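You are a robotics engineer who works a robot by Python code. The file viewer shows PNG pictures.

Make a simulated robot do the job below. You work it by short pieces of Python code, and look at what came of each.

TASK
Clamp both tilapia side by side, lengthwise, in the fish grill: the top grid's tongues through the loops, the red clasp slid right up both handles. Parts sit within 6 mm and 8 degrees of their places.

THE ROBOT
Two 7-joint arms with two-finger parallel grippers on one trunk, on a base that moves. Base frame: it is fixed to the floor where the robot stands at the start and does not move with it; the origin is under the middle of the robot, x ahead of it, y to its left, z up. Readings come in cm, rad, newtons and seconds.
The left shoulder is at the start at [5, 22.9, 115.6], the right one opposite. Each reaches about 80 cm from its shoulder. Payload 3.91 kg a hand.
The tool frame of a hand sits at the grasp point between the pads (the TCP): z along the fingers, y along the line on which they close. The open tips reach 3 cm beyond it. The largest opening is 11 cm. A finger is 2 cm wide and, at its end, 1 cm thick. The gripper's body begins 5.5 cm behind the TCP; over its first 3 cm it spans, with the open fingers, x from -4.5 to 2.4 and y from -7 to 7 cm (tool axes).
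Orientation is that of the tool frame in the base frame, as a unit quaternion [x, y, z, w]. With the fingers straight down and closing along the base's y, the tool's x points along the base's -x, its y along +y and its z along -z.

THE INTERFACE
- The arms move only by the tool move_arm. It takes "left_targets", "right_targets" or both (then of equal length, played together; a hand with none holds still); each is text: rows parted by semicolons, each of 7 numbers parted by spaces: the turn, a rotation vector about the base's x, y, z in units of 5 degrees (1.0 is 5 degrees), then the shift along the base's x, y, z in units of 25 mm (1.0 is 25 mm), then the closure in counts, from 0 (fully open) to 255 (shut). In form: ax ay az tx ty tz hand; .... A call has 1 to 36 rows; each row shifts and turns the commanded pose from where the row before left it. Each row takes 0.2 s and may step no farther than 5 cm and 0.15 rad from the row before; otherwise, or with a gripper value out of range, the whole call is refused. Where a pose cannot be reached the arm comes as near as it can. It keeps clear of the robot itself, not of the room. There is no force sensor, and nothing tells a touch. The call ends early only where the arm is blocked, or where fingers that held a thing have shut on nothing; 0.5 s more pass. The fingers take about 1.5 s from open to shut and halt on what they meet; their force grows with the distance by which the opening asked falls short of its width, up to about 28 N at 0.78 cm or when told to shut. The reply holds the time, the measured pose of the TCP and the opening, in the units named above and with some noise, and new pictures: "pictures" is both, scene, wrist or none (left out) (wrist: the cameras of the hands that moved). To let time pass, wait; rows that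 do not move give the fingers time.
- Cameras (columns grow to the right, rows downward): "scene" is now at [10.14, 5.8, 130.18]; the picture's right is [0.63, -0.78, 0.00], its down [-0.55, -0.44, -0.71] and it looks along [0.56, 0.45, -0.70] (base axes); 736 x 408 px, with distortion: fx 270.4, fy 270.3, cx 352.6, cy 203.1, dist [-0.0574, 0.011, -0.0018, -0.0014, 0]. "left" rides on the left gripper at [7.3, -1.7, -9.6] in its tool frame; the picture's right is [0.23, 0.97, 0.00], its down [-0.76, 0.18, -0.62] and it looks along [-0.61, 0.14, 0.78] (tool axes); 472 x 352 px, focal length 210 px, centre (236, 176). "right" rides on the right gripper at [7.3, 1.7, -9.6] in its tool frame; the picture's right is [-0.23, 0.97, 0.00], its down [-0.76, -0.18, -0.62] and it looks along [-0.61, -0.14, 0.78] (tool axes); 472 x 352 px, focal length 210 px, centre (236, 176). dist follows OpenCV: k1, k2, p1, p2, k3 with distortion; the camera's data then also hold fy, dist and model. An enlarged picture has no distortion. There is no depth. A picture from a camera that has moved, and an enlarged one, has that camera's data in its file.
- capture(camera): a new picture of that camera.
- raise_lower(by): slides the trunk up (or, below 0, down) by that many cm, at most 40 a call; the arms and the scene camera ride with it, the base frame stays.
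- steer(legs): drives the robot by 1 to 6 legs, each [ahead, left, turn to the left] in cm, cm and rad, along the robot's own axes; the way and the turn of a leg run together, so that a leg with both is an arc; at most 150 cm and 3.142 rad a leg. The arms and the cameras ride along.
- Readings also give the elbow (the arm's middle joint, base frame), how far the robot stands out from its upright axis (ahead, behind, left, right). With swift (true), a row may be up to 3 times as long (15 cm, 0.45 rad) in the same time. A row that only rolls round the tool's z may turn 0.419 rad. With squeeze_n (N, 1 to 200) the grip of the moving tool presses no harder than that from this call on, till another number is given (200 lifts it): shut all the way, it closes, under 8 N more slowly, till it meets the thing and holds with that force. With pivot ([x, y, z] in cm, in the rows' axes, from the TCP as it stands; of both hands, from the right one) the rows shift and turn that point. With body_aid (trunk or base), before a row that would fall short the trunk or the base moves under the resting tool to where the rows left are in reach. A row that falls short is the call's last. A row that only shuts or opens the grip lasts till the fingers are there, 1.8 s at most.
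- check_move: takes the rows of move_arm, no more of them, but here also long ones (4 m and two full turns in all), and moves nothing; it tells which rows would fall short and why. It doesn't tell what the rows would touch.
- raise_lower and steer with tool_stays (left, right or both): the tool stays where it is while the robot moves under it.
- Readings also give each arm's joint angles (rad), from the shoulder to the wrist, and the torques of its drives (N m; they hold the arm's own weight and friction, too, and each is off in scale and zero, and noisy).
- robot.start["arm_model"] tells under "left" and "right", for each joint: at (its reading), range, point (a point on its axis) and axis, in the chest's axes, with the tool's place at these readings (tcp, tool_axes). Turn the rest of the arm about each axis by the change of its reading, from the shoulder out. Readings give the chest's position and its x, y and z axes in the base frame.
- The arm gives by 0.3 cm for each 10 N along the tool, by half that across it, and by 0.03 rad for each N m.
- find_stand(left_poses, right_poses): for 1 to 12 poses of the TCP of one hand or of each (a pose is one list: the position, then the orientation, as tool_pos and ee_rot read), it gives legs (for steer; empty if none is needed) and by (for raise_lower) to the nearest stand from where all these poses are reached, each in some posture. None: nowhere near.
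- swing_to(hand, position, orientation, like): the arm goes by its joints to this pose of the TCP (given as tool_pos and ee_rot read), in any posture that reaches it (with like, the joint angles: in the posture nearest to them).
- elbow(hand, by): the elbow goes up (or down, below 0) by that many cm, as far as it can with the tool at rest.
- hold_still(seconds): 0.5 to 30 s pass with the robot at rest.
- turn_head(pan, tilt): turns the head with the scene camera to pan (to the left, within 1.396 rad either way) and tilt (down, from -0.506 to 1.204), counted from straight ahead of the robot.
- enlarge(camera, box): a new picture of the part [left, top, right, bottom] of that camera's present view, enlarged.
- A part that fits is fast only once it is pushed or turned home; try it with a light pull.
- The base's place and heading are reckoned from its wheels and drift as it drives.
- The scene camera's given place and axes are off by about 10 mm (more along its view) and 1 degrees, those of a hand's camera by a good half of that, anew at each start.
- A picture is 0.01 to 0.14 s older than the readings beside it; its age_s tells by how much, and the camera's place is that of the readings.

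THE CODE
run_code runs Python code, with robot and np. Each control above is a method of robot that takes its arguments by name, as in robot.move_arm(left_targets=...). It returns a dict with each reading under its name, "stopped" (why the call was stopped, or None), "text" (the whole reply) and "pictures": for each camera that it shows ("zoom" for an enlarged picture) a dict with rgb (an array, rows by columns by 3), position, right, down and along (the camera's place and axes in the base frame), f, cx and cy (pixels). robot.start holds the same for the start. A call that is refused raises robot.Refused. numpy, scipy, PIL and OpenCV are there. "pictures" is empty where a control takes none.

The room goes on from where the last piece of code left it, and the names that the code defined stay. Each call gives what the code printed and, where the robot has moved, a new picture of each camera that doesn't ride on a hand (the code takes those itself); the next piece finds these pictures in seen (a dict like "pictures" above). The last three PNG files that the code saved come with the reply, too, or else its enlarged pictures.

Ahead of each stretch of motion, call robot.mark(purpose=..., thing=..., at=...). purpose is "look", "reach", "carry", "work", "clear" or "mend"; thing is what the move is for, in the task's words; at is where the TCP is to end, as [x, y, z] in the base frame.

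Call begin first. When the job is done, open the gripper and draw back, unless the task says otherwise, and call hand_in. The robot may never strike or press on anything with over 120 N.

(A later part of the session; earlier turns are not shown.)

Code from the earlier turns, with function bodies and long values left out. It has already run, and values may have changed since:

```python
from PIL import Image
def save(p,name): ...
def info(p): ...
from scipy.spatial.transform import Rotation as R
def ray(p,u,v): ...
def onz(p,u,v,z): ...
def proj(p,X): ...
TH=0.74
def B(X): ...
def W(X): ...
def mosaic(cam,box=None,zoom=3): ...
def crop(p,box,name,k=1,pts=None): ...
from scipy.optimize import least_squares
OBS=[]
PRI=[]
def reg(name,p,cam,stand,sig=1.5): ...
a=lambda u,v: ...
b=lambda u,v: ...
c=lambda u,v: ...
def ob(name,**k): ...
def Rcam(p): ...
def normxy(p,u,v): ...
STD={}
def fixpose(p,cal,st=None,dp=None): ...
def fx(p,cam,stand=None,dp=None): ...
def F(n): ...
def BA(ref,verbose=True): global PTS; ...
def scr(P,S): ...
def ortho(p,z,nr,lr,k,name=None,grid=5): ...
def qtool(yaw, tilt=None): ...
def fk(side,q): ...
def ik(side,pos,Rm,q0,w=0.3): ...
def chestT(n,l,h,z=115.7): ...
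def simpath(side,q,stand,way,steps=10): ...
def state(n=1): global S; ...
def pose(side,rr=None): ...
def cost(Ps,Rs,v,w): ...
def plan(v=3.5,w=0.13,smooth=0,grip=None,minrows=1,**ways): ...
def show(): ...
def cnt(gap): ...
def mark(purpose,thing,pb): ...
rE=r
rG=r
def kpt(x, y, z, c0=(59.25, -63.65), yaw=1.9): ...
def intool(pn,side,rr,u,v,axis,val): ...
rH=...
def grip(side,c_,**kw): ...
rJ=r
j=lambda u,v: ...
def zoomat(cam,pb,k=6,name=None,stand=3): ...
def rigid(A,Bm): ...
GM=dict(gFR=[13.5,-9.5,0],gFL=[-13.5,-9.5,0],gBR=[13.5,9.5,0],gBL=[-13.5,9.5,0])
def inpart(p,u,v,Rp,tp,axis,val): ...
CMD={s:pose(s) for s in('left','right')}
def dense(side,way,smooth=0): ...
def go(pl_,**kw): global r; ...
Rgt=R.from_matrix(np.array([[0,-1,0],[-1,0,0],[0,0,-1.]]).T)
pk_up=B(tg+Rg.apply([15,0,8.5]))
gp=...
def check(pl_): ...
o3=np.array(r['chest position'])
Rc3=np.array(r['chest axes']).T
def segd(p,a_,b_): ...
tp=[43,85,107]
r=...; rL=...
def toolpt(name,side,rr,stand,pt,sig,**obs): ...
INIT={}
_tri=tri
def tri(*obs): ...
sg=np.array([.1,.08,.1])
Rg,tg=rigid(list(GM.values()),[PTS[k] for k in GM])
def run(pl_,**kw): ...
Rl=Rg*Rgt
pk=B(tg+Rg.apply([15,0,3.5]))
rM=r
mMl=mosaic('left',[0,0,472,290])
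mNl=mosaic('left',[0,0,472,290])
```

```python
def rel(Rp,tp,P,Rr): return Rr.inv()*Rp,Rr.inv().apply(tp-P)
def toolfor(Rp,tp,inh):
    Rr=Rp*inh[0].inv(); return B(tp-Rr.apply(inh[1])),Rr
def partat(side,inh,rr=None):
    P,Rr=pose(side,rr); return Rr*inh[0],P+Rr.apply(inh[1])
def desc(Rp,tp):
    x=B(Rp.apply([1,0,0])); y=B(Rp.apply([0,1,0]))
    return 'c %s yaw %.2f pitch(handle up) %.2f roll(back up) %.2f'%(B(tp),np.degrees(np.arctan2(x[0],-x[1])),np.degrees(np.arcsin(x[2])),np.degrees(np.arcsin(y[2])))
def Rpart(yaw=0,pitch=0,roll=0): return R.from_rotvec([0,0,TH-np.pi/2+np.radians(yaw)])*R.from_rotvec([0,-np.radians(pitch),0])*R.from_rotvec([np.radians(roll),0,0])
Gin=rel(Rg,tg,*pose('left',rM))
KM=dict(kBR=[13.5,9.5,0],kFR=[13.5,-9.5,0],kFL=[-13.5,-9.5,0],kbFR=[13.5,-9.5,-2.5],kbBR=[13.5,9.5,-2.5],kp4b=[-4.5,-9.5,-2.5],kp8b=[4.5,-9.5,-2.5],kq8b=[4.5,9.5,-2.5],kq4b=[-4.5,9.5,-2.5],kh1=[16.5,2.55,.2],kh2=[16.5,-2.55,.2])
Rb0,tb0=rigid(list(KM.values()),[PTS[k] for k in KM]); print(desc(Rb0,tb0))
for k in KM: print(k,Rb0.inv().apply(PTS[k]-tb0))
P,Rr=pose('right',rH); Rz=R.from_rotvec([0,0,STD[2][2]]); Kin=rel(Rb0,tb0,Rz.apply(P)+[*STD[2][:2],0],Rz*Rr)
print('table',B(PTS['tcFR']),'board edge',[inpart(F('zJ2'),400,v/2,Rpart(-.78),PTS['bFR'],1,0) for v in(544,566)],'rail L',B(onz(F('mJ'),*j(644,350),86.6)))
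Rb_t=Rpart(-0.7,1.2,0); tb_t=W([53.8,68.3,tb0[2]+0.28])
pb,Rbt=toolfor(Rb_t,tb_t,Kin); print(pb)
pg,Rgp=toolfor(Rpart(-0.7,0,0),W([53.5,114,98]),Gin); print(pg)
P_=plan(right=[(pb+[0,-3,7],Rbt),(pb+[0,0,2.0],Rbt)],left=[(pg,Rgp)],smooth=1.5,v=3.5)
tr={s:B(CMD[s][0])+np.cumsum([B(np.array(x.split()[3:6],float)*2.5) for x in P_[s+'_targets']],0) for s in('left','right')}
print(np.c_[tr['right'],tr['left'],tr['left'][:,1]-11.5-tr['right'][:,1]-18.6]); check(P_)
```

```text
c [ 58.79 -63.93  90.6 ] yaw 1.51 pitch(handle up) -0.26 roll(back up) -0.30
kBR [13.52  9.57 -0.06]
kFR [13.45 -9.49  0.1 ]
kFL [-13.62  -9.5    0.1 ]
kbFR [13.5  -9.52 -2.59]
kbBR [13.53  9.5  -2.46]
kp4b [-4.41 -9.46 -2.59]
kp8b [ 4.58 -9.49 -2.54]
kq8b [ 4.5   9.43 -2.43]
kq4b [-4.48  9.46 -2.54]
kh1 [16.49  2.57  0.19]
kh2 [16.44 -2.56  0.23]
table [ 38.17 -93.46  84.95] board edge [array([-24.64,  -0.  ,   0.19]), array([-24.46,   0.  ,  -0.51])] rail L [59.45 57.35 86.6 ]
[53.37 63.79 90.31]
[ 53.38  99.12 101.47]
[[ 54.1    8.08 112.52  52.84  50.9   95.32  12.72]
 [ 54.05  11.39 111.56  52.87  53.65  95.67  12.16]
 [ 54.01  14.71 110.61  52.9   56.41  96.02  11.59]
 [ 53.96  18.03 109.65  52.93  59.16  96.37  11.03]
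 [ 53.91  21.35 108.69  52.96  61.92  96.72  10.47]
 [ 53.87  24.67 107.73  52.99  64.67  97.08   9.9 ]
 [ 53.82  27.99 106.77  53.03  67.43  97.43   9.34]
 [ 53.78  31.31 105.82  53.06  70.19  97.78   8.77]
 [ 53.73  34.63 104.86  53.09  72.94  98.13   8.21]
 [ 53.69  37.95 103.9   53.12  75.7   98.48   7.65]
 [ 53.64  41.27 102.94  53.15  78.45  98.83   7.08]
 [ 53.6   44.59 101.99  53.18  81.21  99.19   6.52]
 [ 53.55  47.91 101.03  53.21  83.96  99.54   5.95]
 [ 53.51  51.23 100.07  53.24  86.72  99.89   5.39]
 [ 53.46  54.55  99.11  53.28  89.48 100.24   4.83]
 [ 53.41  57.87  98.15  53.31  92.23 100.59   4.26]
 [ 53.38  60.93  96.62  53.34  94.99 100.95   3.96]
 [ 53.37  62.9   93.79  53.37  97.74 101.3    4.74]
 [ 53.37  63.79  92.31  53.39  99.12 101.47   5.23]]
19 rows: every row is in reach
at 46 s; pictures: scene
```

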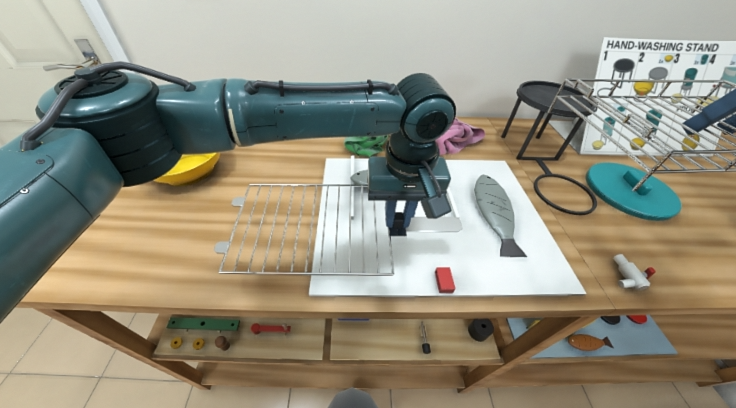

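```python
mark("carry","fish grill",pb)
run(P_); rO=r
mO=mosaic('scene',[150,60,520,320]); reg('mO',mO,'scene',3)
mOr=mosaic('right',[0,0,472,290]); reg('mOr',mOr,'right',3)
Rb,tb=partat('right',Kin); print(desc(Rb,tb))
kp=[[x,y,z] for x in(-13.5,13.5) for y in(-9.5,9.5) for z in(0,-2.5,-5.6)]
crop(mO,[0,0,1400,900],'a.png',1,proj(F('mO'),tb+Rb.apply(kp))); save(mOr,'b.png')
```

```text
19 rows: every row is in reach
right [53.46 63.88 92.18] err [ 0.09  0.09 -0.13] rot err deg [-0.14  0.24  0.19] gap 4.75 q [1.681, 0.045, -1.861, 1.613, -1.831, 1.312, 1.648] tq [16.38, 0.73, 7.58, -1.84, -0.33, 0.07, -0.02] elb [ 44.45  35.35 118.46]
left [ 53.29  99.1  101.48] err [-0.1  -0.02  0.01] rot err deg [ 0.08  0.25 -0.12] gap 1.77 q [1.721, 1.216, -1.607, 1.628, 1.627, -1.679, 0.394] tq [13.65, -1.36, 6.15, -1.32, -0.16, -0.13, -0.12] elb [ 25.24 108.9  117.4 ]
t 51.2 stopped None chest [  8.12  57.48 115.39]
c [53.88 68.39 92.73] yaw -0.50 pitch(handle up) 1.34 roll(back up) -0.23
at 51 s; pictures: scene, a.png, b.png
```

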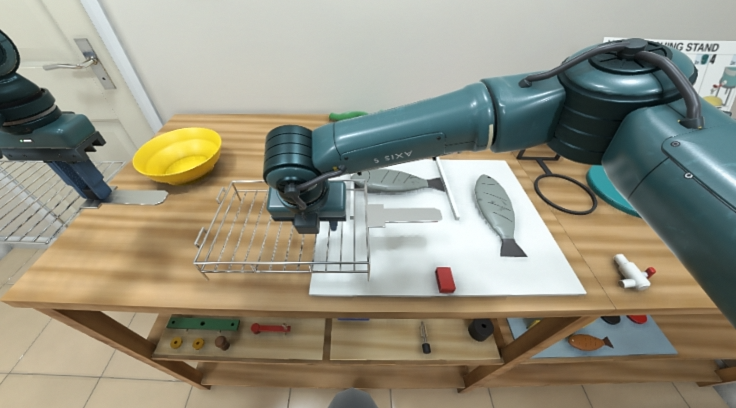

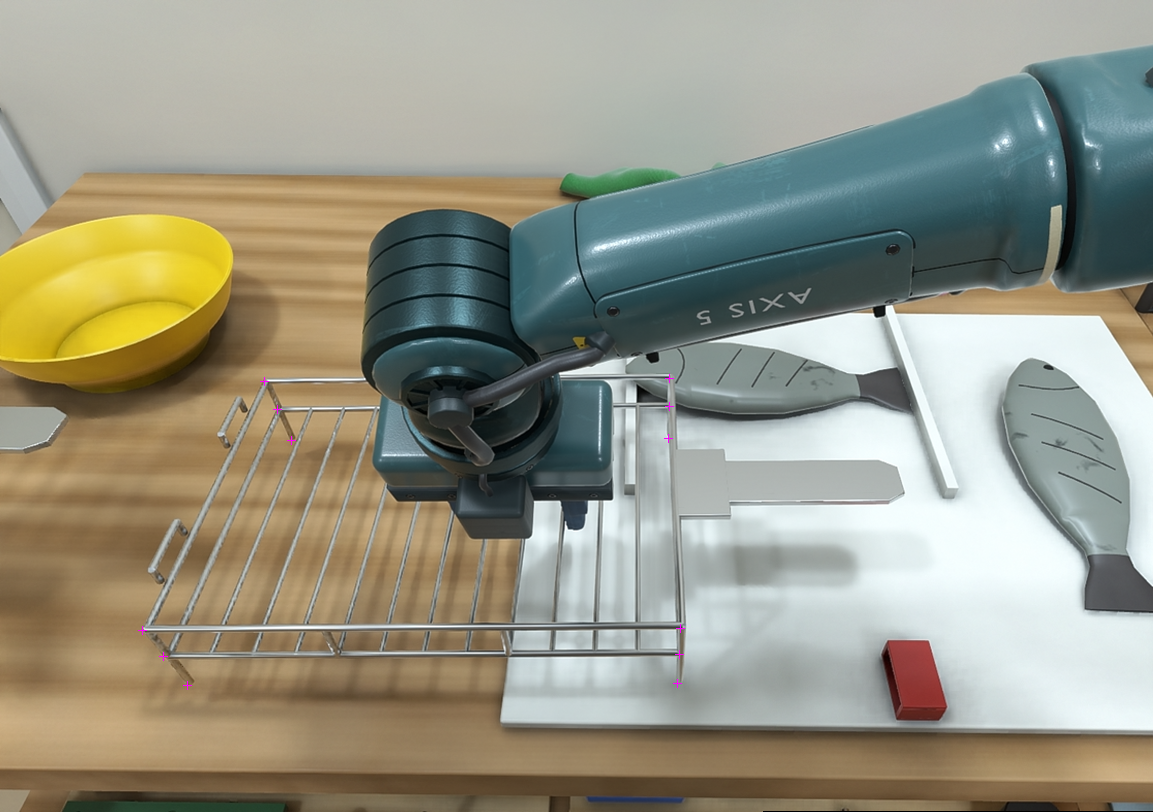

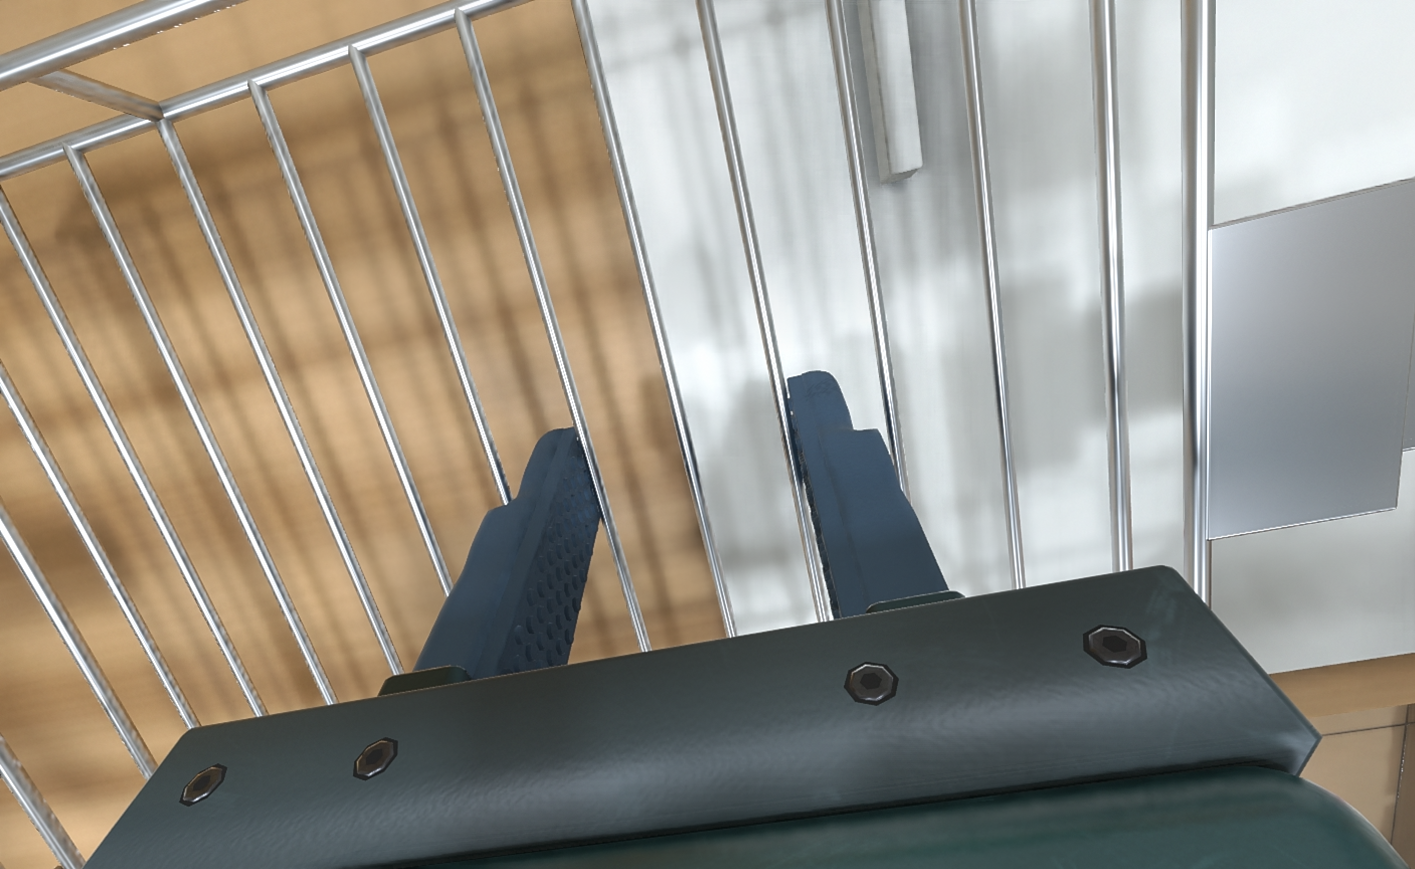

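```python
run(plan(right=[(pb,Rbt)],v=0.8))
mark("clear","fish grill",pb+[0,0,6])
grip('right',cnt(5.7)); rP=r
mPr=mosaic('right',[0,0,472,290]); reg('mPr',mPr,'right',3); save(mPr,'a.png')
i1=np.hstack([ortho(F(n_),87.1,(48,75),(20,33),28,None,1) for n_ in('mJ','mEr','mCl','mC')]); Image.fromarray(i1).save('b.png')
i2=np.vstack([np.hstack([ortho(F(n_),87.2,(63,76),(34,60),28,None,1) for n_ in pp]) for pp in(('mJ','mKl'),('mC','mCl'))]); Image.fromarray(i2).save('c.png')
```

```text
4 rows: every row is in reach
right [53.32 63.81 90.66] err [-0.05  0.03  0.35] rot err deg [-0.28  0.17  0.17] gap 4.75 q [1.651, 0.037, -1.883, 1.606, -1.861, 1.297, 1.663] tq [14.03, 0.0, 6.34, -2.6, -0.1, -0.24, -0.11] elb [ 44.47  35.53 117.26]
t 52.2 stopped None chest [  8.08  57.48 115.41]
right [53.26 63.77 90.29] err [-0.11 -0.01 -0.02] rot err deg [-0.28  0.17  0.17] gap 5.66 q [1.648, 0.035, -1.887, 1.602, -1.864, 1.293, 1.665] tq [15.0, 0.19, 6.41, -1.61, -0.16, 0.03, 0.05] elb [ 44.29  35.58 117.44]
t 52.8 stopped None chest [  8.09  57.48 115.39]
at 53 s; pictures: scene, a.png, b.png, c.png
```

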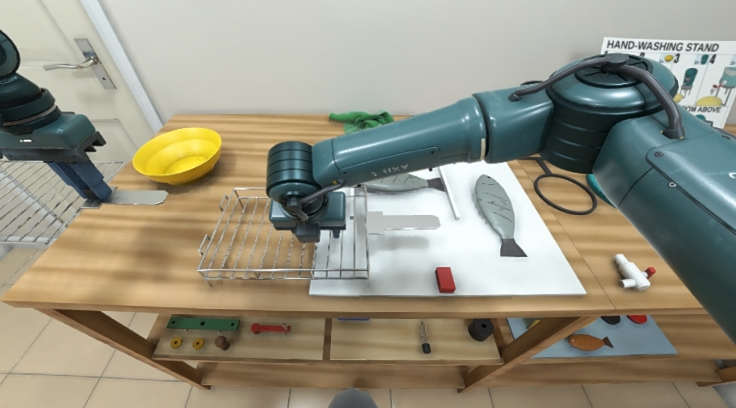

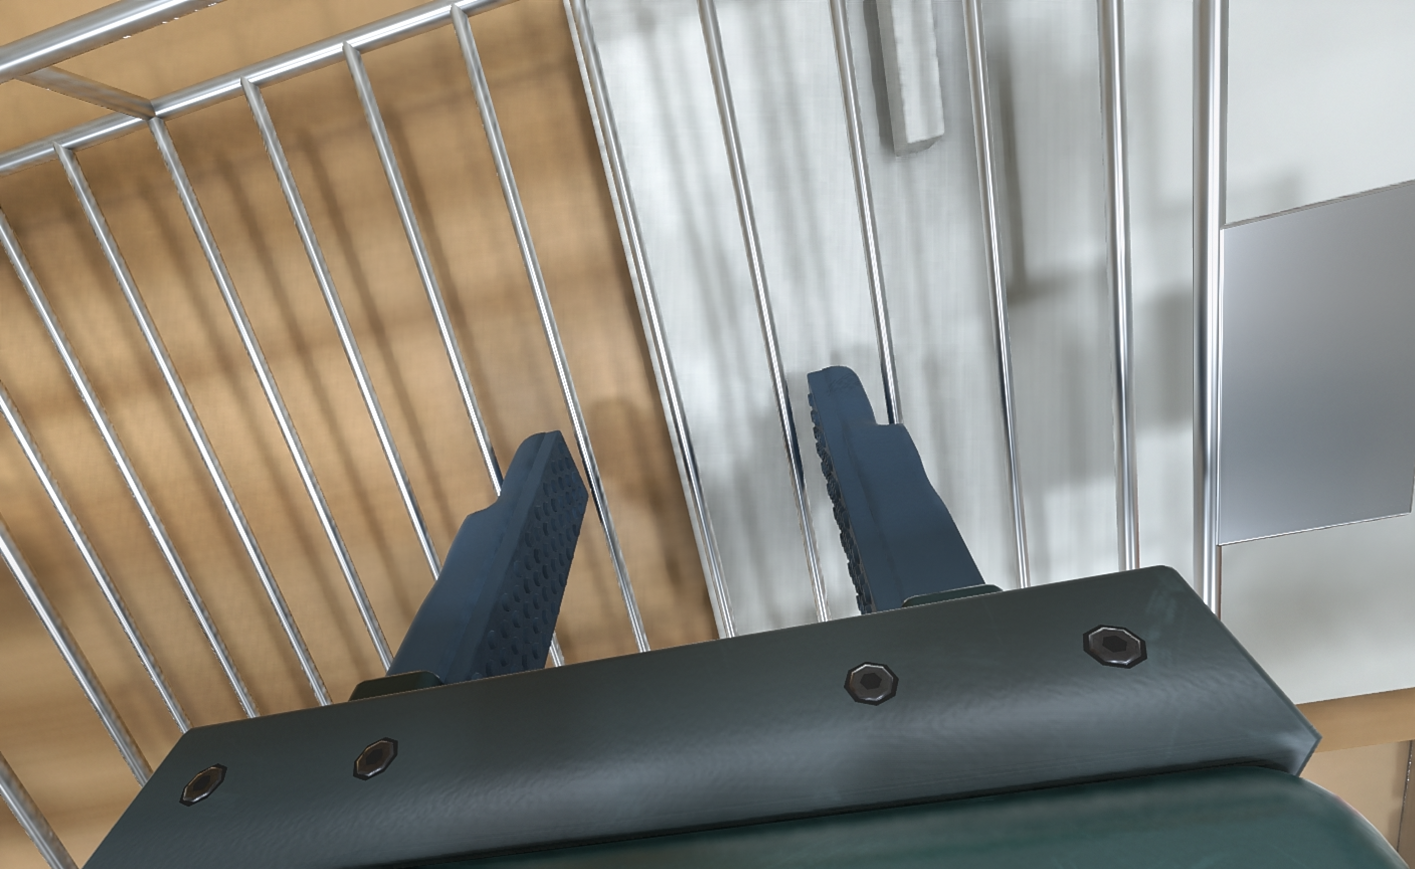

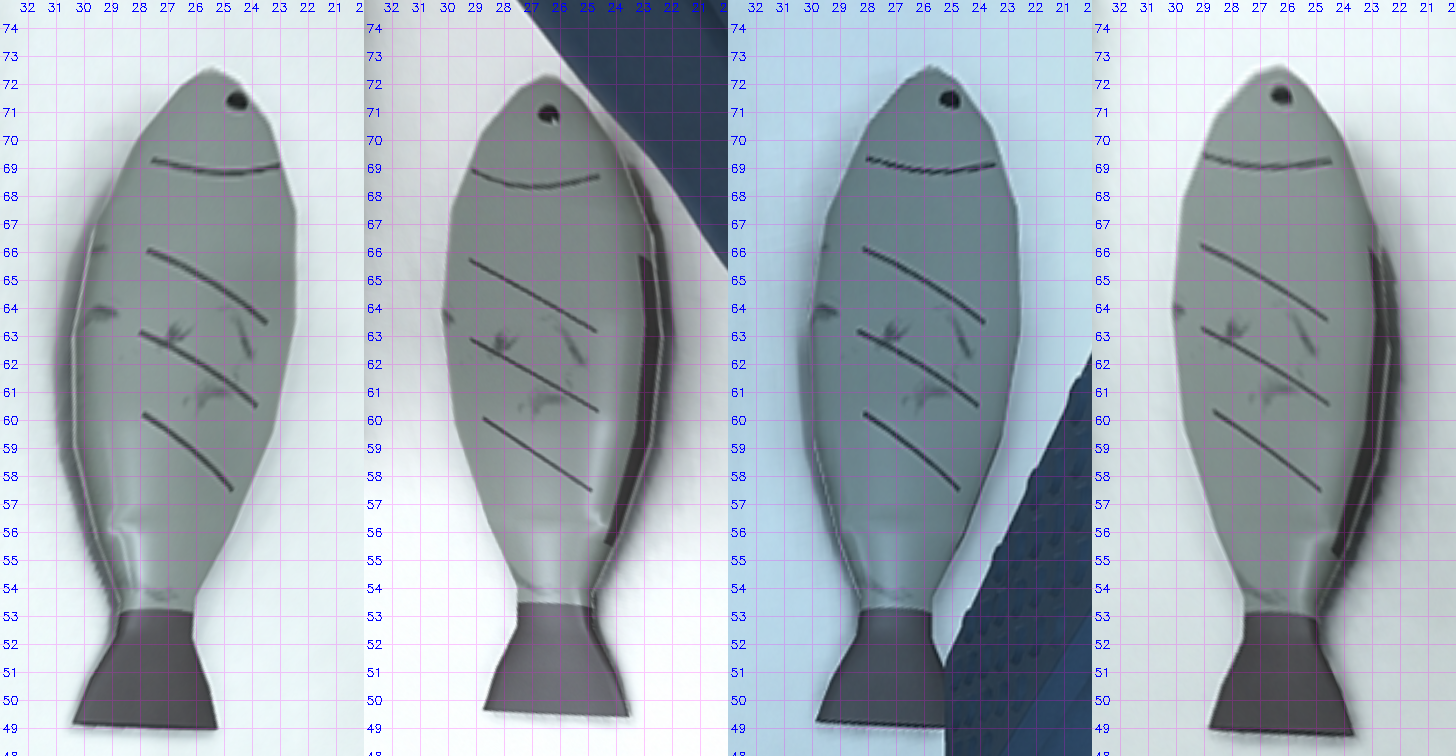

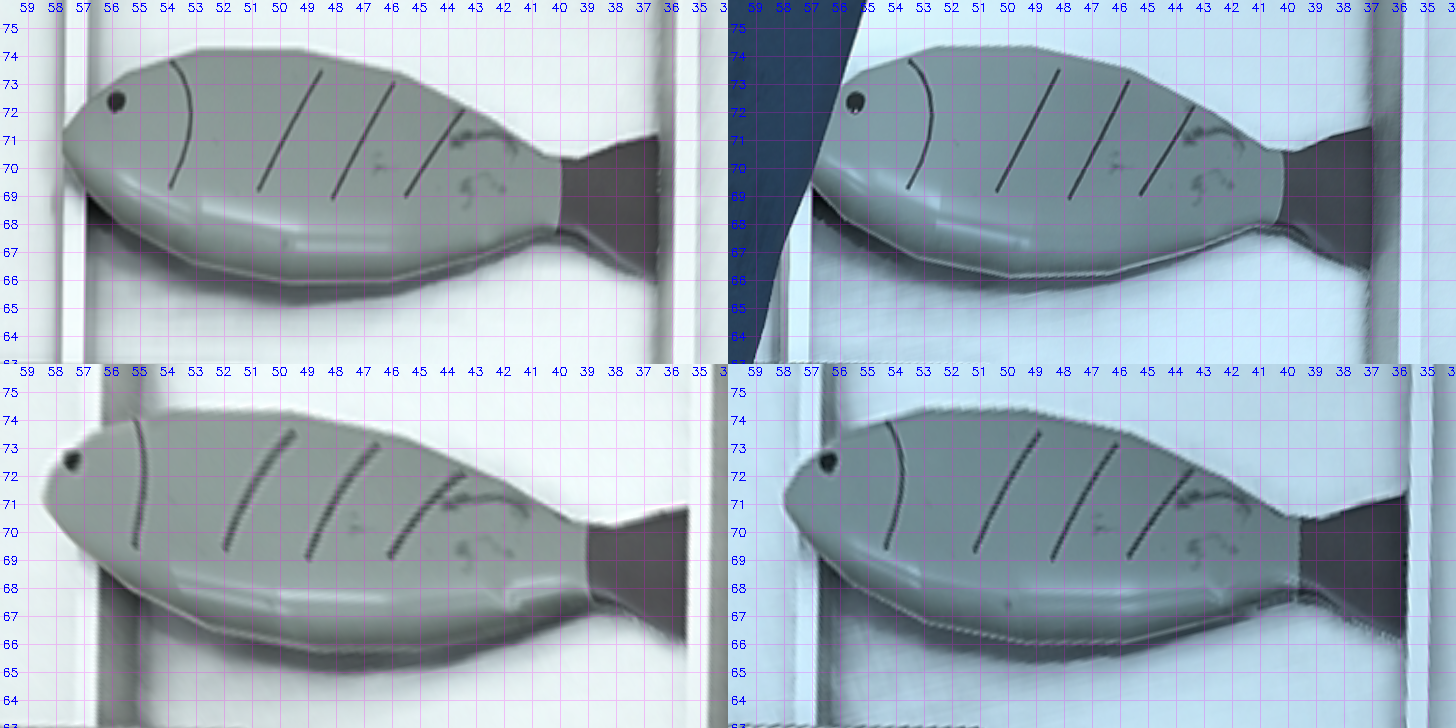

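```python
print('finger L',[intool('mLl','left',rL,u,v,0,1.0).round(2).tolist() for u,v in[(622,386),(580,381),(568,395),(551,445),(522,446),(497,512),(443,620)]])
print('finger R',[intool('mGr','right',rG,u,v,0,1.0).round(2).tolist() for u,v in[(811,373),(850,367),(862,378),(880,423),(905,424),(935,488),(985,583)]])
def o2(pn,n,l,z): return (F(pn),*proj(F(pn),W([n,l,z]))[0])
def t2(z,**k):
    X,e=tri(*[o2(pn,n,l,z) for pn,(n,l) in k.items()]); return B(X),e
p1=lambda i,u,v:(75-v/28,33-(u-364*i)/28)
print('nose',t2(87.1,mJ=p1(0,211,69),mEr=p1(1,548,76),mCl=p1(2,932,67),mC=p1(3,1279,66)))
print('cut1 L',t2(87.1,mJ=p1(0,147,250),mEr=p1(1,470,259),mCl=p1(2,863,248),mC=p1(3,1201,244)))
print('cut1 R',t2(87.1,mJ=p1(0,267,323),mEr=p1(1,597,331),mCl=p1(2,985,323),mC=p1(3,1328,321)))
print('cut3 L',t2(87.1,mJ=p1(0,143,413),mEr=p1(1,483,417),mCl=p1(2,863,412),mC=p1(3,1214,410)))
print('cut3 R',t2(87.1,mJ=p1(0,233,490),mEr=p1(1,592,491),mCl=p1(2,959,490),mC=p1(3,1321,491)))
print('spot',t2(87.1,mJ=p1(0,174,335),mEr=p1(1,503,343),mCl=p1(2,894,334),mC=p1(3,1234,331)))
print('edge L',t2(87.1,mJ=p1(0,75,335),mCl=p1(2,811,335)),'edge R',t2(87.1,mEr=p1(1,662,338),mC=p1(3,1389,346)))
p2=lambda i,k,u,v:(76-(v-364*k)/28,60-(u-728*i)/28)
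print('nose2',t2(87.2,mJ=p2(0,0,62,140),mC=p2(0,1,43,497),mCl=p2(1,1,784,493)))
print('cut1 L2',t2(87.2,mJ=p2(0,0,258,191),mKl=p2(1,0,997,191),mC=p2(0,1,225,551),mCl=p2(1,1,975,552)))
print('cut3 R2',t2(87.2,mJ=p2(0,0,464,109),mKl=p2(1,0,1194,106),mC=p2(0,1,463,474),mCl=p2(1,1,1193,469)))
print('edge L2',t2(87.2,mJ=p2(0,0,290,281),mKl=p2(1,0,1010,276),mC=p2(0,1,320,651),mCl=p2(1,1,1028,642)))
print(B(PTS['f1tl']),B(PTS['f1tr']))
crop(zoomat('scene',[62,26,87],4),[0,0,736,408],'a.png',2)
```

```text
finger L [[1.0, -2.26, 2.8], [1.0, -3.1, 2.63], [1.0, -3.22, 1.94], [1.0, -3.17, 0.07], [1.0, -3.62, -0.13], [1.0, -3.54, -1.96], [1.0, -3.6, -4.12]]
finger R [[1.0, 3.19, 2.11], [1.0, 3.96, 1.97], [1.0, 4.09, 1.38], [1.0, 4.06, -0.43], [1.0, 4.43, -0.63], [1.0, 4.4, -2.54], [1.0, 4.42, -4.56]]
nose (array([71.73, 25.96, 87.78]), [0.03, 0.02, 0.05, 0.02])
cut1 L (array([65.04, 28.46, 88.13]), [0.04, 0.01, 0.04, 0.01])
cut1 R (array([62.64, 24.14, 87.93]), [0.01, 0.03, 0.03, 0.04])
cut3 L (array([59.76, 28.31, 87.67]), [0.03, 0.03, 0.01, 0.02])
cut3 R (array([57.4 , 24.78, 87.21]), [0.01, 0.01, 0.01, 0.03])
spot (array([62.19, 27.39, 87.99]), [0.05, 0.02, 0.07, 0.02])
edge L (array([63.64, 29.91, 86.48]), [0.01, 0.01]) edge R (array([63.24, 22.65, 86.57]), [0.01, 0.01])
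nose2 (array([70.58, 57.75, 87.72]), [0.13, 0.03, 0.15])
cut1 L2 (array([68.2 , 50.91, 88.12]), [0.05, 0.05, 0.05, 0.05])
cut3 R2 (array([72.1 , 43.42, 87.26]), [0.04, 0.04, 0.07, 0.07])
edge L2 (array([66.83, 49.49, 86.39]), [0.01, 0.02, 0.07, 0.06])
[50.04 29.59 85.87] [49.79 24.3  85.9 ]
at 53 s; pictures: a.png
```

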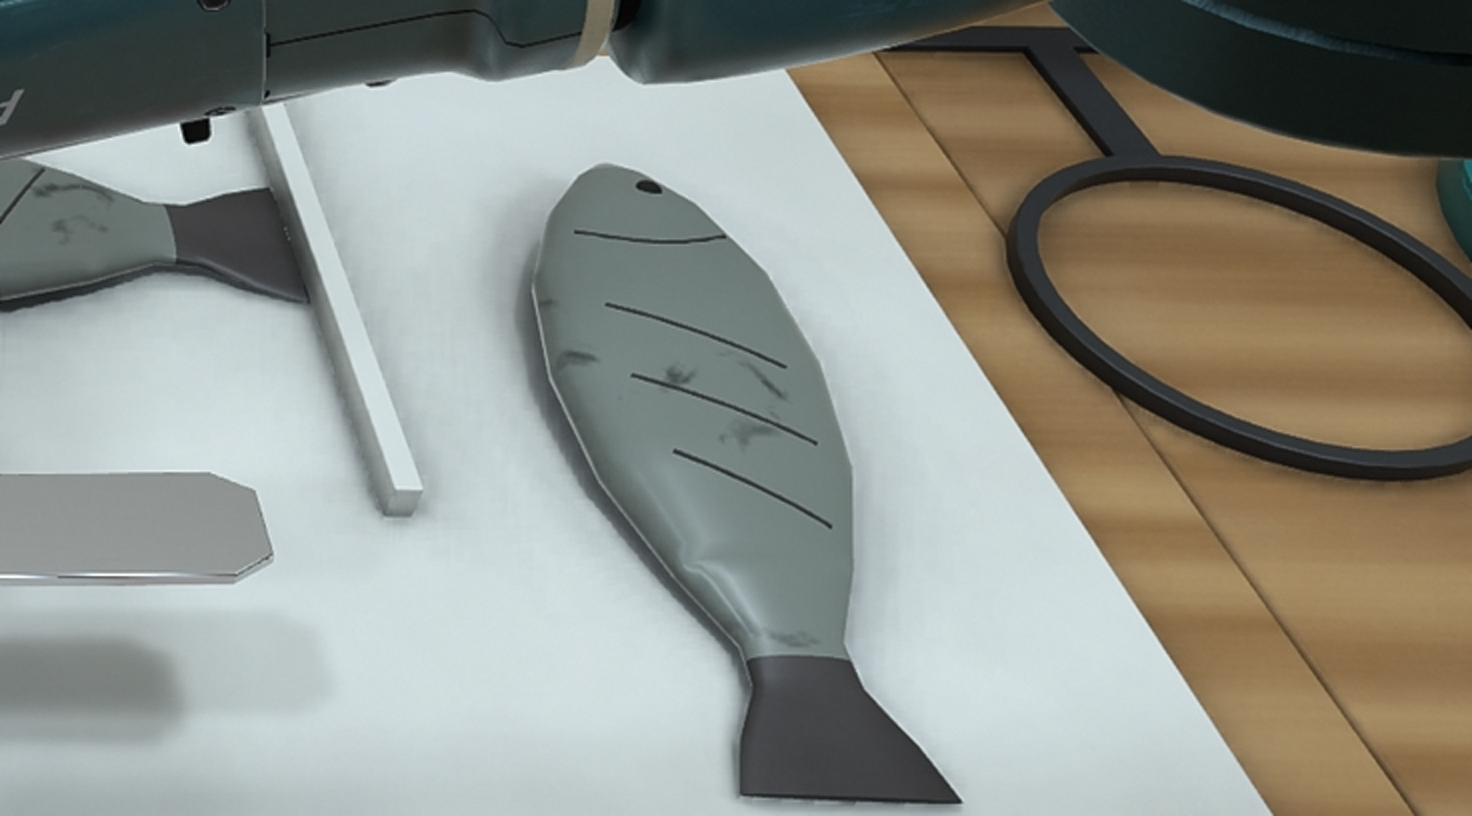

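```python
Rf2=qtool(-90.6,[10,-3,0]); zf=B(Rf2.apply([0,0,1])); print(zf)
g2=np.array([70.48,49.05,86.25])-3*zf; print(g2)
P_=plan(right=[(pb+[0,0,3.2],Rbt),(pb+[2,-1.5,8],qtool(-165,[2,-17,0])),(g2+[-1,-0.5,8],Rf2)],smooth=0.8,v=3,grip={'right':lambda u:cnt(5.7) if u<0.25 else cnt(9.3)})
Pa=plan(right=[(pb+[0,0,3.2],Rbt),(pb+[2,-1.5,8],qtool(-165,[2,-17,0])),(g2+[-1,-0.5,8],Rf2),(g2,Rf2),(g2+[0,0,9],Rf2),([58.2,70.3,98],Rf2),([58.2,70.3,92.3],Rf2)],smooth=0.8,v=4.5)
if check(Pa):
    mark("reach","tilapia",g2)
    run(P_); rQ=r
    mQr=mosaic('right',[0,0,472,290]); reg('mQr',mQr,'right',3); save(mQr,'a.png')
    mQ=mosaic('scene',[170,150,460,300],5); reg('mQ',mQ,'scene',3); save(mQ,'b.png')
    _=ortho(F('mQr'),87.0,(60,78),(34,60),40,'c.png',1)
```

```text
[ 0.05  0.17 -0.98]
[70.32 48.53 89.2 ]
24 rows: every row is in reach
15 rows: every row is in reach
right [69.21 47.97 97.32] err [-0.12 -0.06  0.12] rot err deg [ 0.02  0.1  -0.03] gap 9.3 q [1.614, 0.304, -1.651, 0.969, -1.389, 1.391, -0.899] tq [18.5, 0.01, 6.16, -1.8, 0.31, -0.09, -0.06] elb [ 43.62  27.54 116.75]
t 56.3 stopped None chest [  8.09  57.48 115.44]
at 56 s; pictures: scene, a.png, b.png, c.png
```

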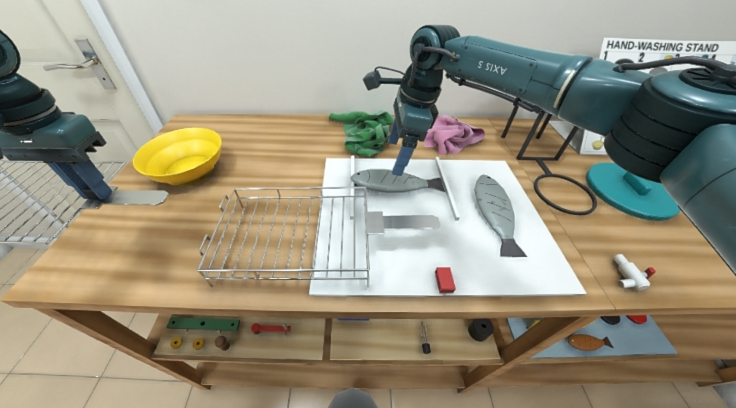

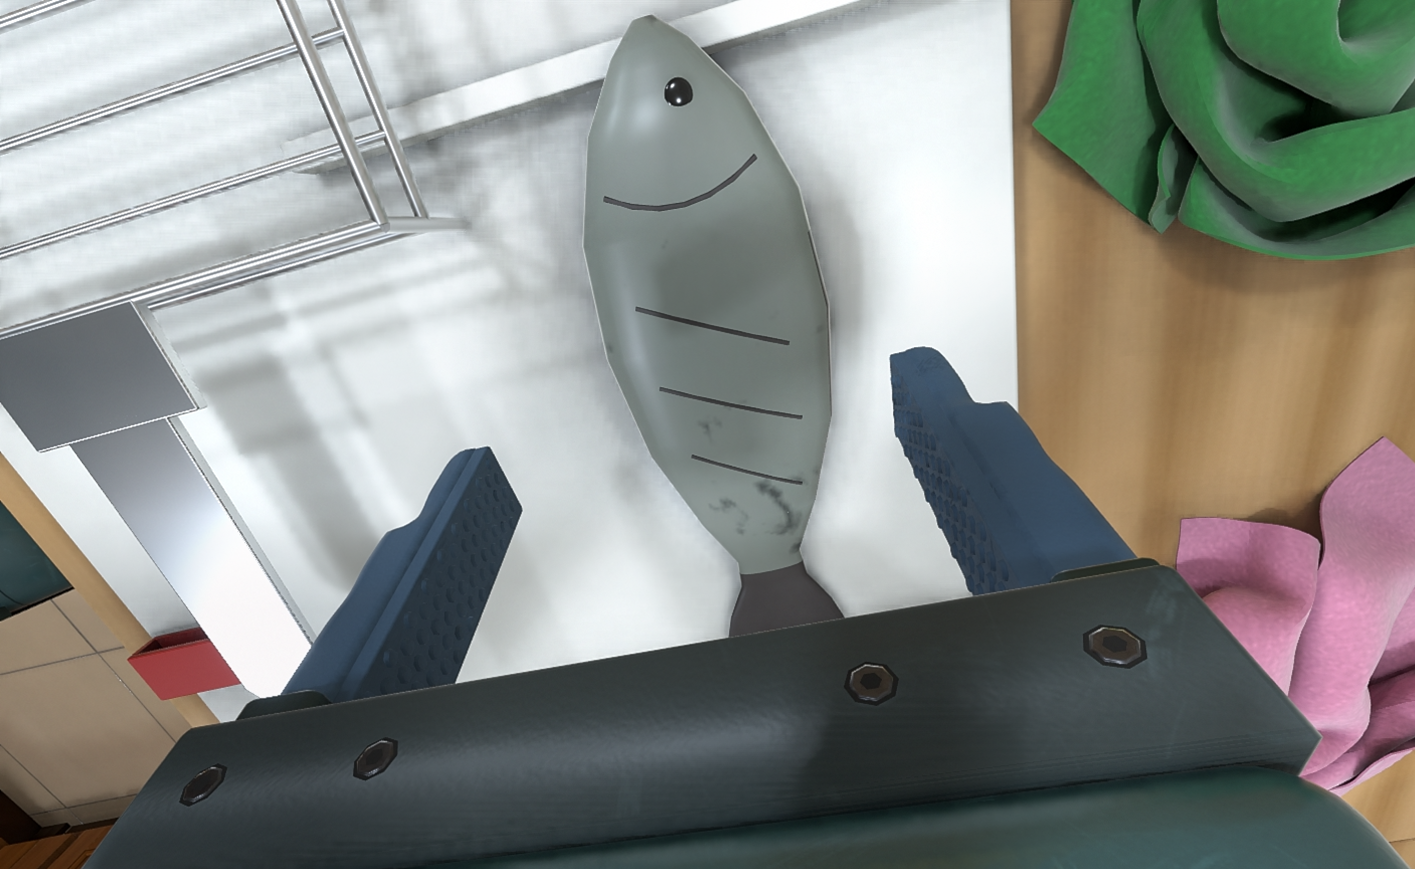

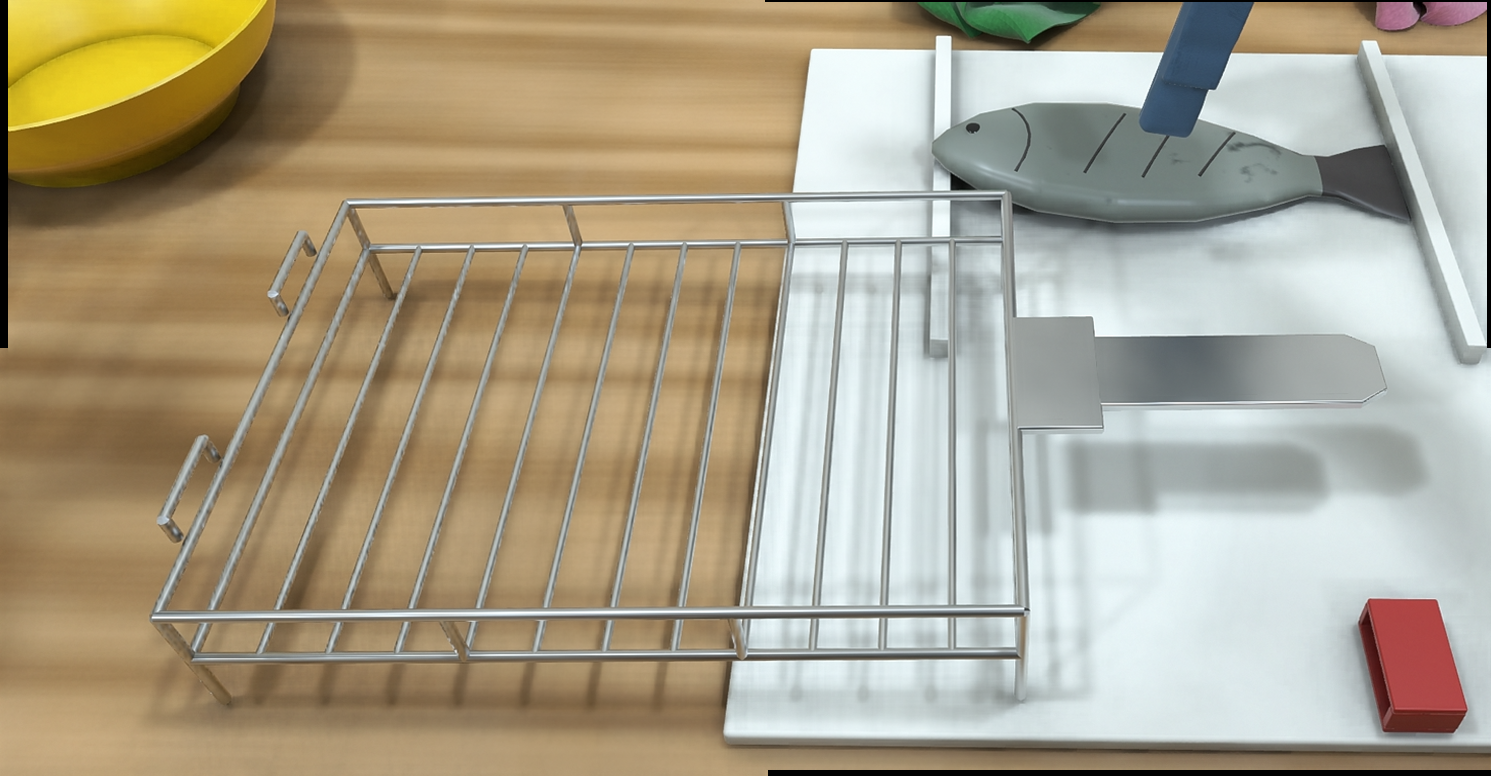

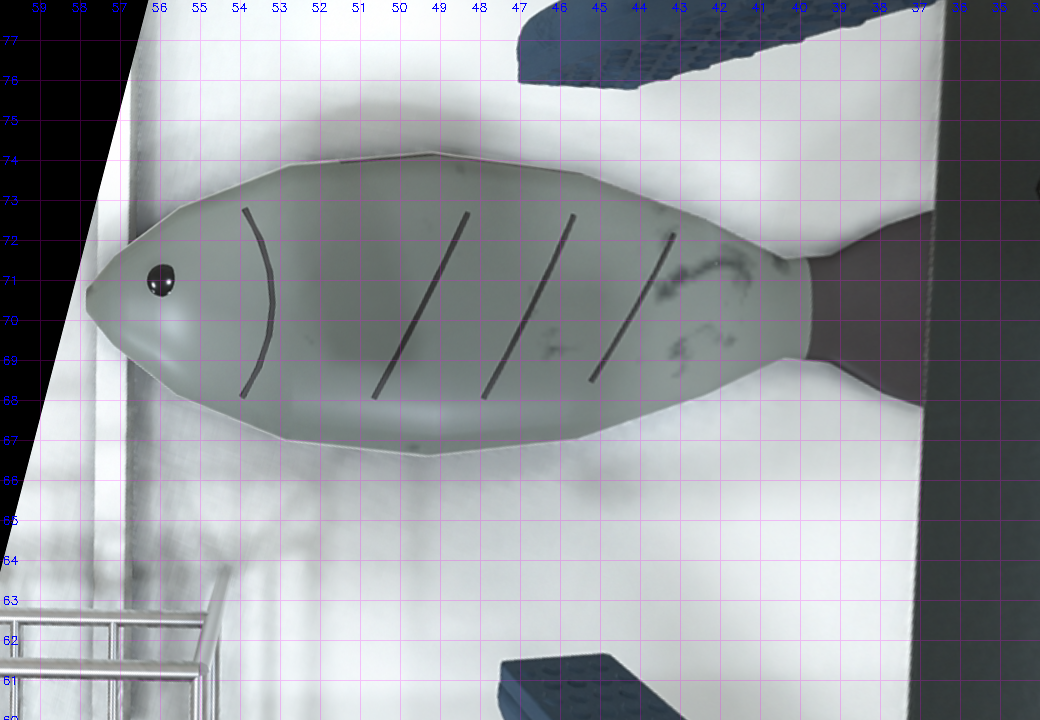

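```python
def fitpart(obs,R0,t0,verbose=True):
    def f(x):
        Rp=R.from_rotvec(x[:3])*R0; return np.concatenate([(proj(p,t0+x[3:]+Rp.apply(X))[0]-uv) for p,X,uv in obs])
    s_=least_squares(f,np.zeros(6),x_scale=[.01]*3+[.1]*3,diff_step=None,loss='soft_l1',f_scale=2)
    Rp=R.from_rotvec(s_.x[:3])*R0; tp=t0+s_.x[3:]
    if verbose: print(desc(Rp,tp),'res',np.linalg.norm(s_.fun.reshape(-1,2),axis=1).round(1).tolist())
    return Rp,tp
q_=F('mQ'); qr=F('mQr'); pr_=F('mPr')
oS=[(q_,[-13.5,9.5,0],(347,204)),(q_,[13.5,9.5,0],(1007,196)),(q_,[13.5,-9.5,0],(1024,610)),(q_,[-13.5,-9.5,0],(157,617)),(q_,[-13.5,-9.5,-2.5],(196,659)),(q_,[13.5,-9.5,-2.5],(1022,653)),(q_,[-13.5,9.5,-2.5],(368,248)),(q_,[-4.5,9.5,-2.5],(578,245)),(q_,[4.5,9.5,-2.5],(791,242)),(q_,[16.5,2.55,.2],(1092,317)),(q_,[16.5,-2.55,.2],(1104,427)),(q_,[26.5,1,.2],(1373,345)),(q_,[26.5,-1,.2],(1387,387))]
oH=[(qr,[13.5,9.5,0],(381,228)),(qr,[13.5,9.5,-2.5],(423,221)),(qr,[16.5,2.55,.2],(195,409)),(qr,[16.5,-2.55,.2],(40,452)),(qr,[11.25,9.5,-2.5],(383,133)),(qr,[9,9.5,-2.5],(345,33)),(pr_,[-4.5,9.5,-2.5],(155,113)),(pr_,[16.5,-2.55,.2],(1411,513)),(pr_,[2.25,9.5,-2.5],(457,7))]
_=fitpart(oS,Rb_t,tb_t); _=fitpart(oH,Rb_t,tb_t); Rb,tb=fitpart(oS+oH,Rb_t,tb_t)
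g2=np.array([70.42,49.05,86.3])-3*zf
mark("reach","tilapia",g2)
run(plan(right=[(g2+[0,0,3],Rf2),(g2,Rf2)],v=2.2,smooth=0.5))
grip('right',255,squeeze_n=16); rR=r
mRr=mosaic('right',[0,0,472,290]); reg('mRr',mRr,'right',3); save(mRr,'a.png')
assert 6.8<r['right_finger_gap']<7.9
mark("carry","tilapia",[58.2,70.3,92.3])
run(plan(right=[(g2+[0,0,3],Rf2),(g2+[-0.5,0.5,8.5],Rf2)],v=2.2,smooth=0.5)); rS=r
mSr=mosaic('right',[0,0,472,290]); reg('mSr',mSr,'right',3); save(mSr,'b.png')
crop(zoomat('scene',[70,47,95],4.5,'zS'),[0,0,736,408],'c.png',2)
```

```text
c [53.87 68.3  90.86] yaw -0.35 pitch(handle up) 1.69 roll(back up) 0.07 res [0.8, 1.5, 0.7, 2.1, 4.0, 2.0, 0.6, 0.8, 0.3, 0.6, 0.5, 0.9, 1.3]
c [53.78 68.24 90.9 ] yaw -0.51 pitch(handle up) 1.77 roll(back up) 0.50 res [4.6, 2.8, 2.3, 0.8, 2.7, 1.7, 0.7, 1.8, 1.9]
c [53.81 68.29 90.92] yaw -0.50 pitch(handle up) 1.84 roll(back up) 0.13 res [1.2, 1.3, 1.9, 1.9, 4.3, 0.9, 0.4, 1.5, 1.3, 1.7, 0.5, 3.2, 2.3, 6.7, 1.0, 2.7, 2.1, 3.8, 3.6, 0.4, 1.2, 1.0]
5 rows: every row is in reach
right [70.1  48.6  89.33] err [-0.16  0.07  0.08] rot err deg [ 0.18  0.05 -0.18] gap 9.3 q [1.478, 0.236, -1.679, 0.843, -1.433, 1.272, -0.965] tq [19.78, 0.19, 5.09, -1.12, 0.17, -0.23, 0.09] elb [ 43.94  29.4  112.46]
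t 57.7 stopped None chest [  8.12  57.61 115.57]
right [70.06 48.56 89.25] err [-0.21  0.03 -0.  ] rot err deg [ 0.18  0.05 -0.18] gap 7.51 q [1.478, 0.234, -1.679, 0.838, -1.433, 1.272, -0.969] tq [19.14, -0.33, 5.06, -1.74, 0.19, -0.15, -0.04] elb [ 43.61  29.67 112.42]
t 59.3 stopped None chest [  8.11  57.6  115.57]
5 rows: every row is in reach
right [69.77 49.04 97.95] err [0.   0.01 0.2 ] rot err deg [ 0.18  0.05 -0.18] gap 7.51 q [1.618, 0.262, -1.635, 0.915, -1.395, 1.41, -0.906] tq [21.05, -0.51, 6.43, -1.85, 0.35, -0.19, -0.04] elb [ 43.96  28.64 116.94]
t 60.7 stopped None chest [  8.14  57.6  115.56]
at 61 s; pictures: scene, a.png, b.png, c.png
```

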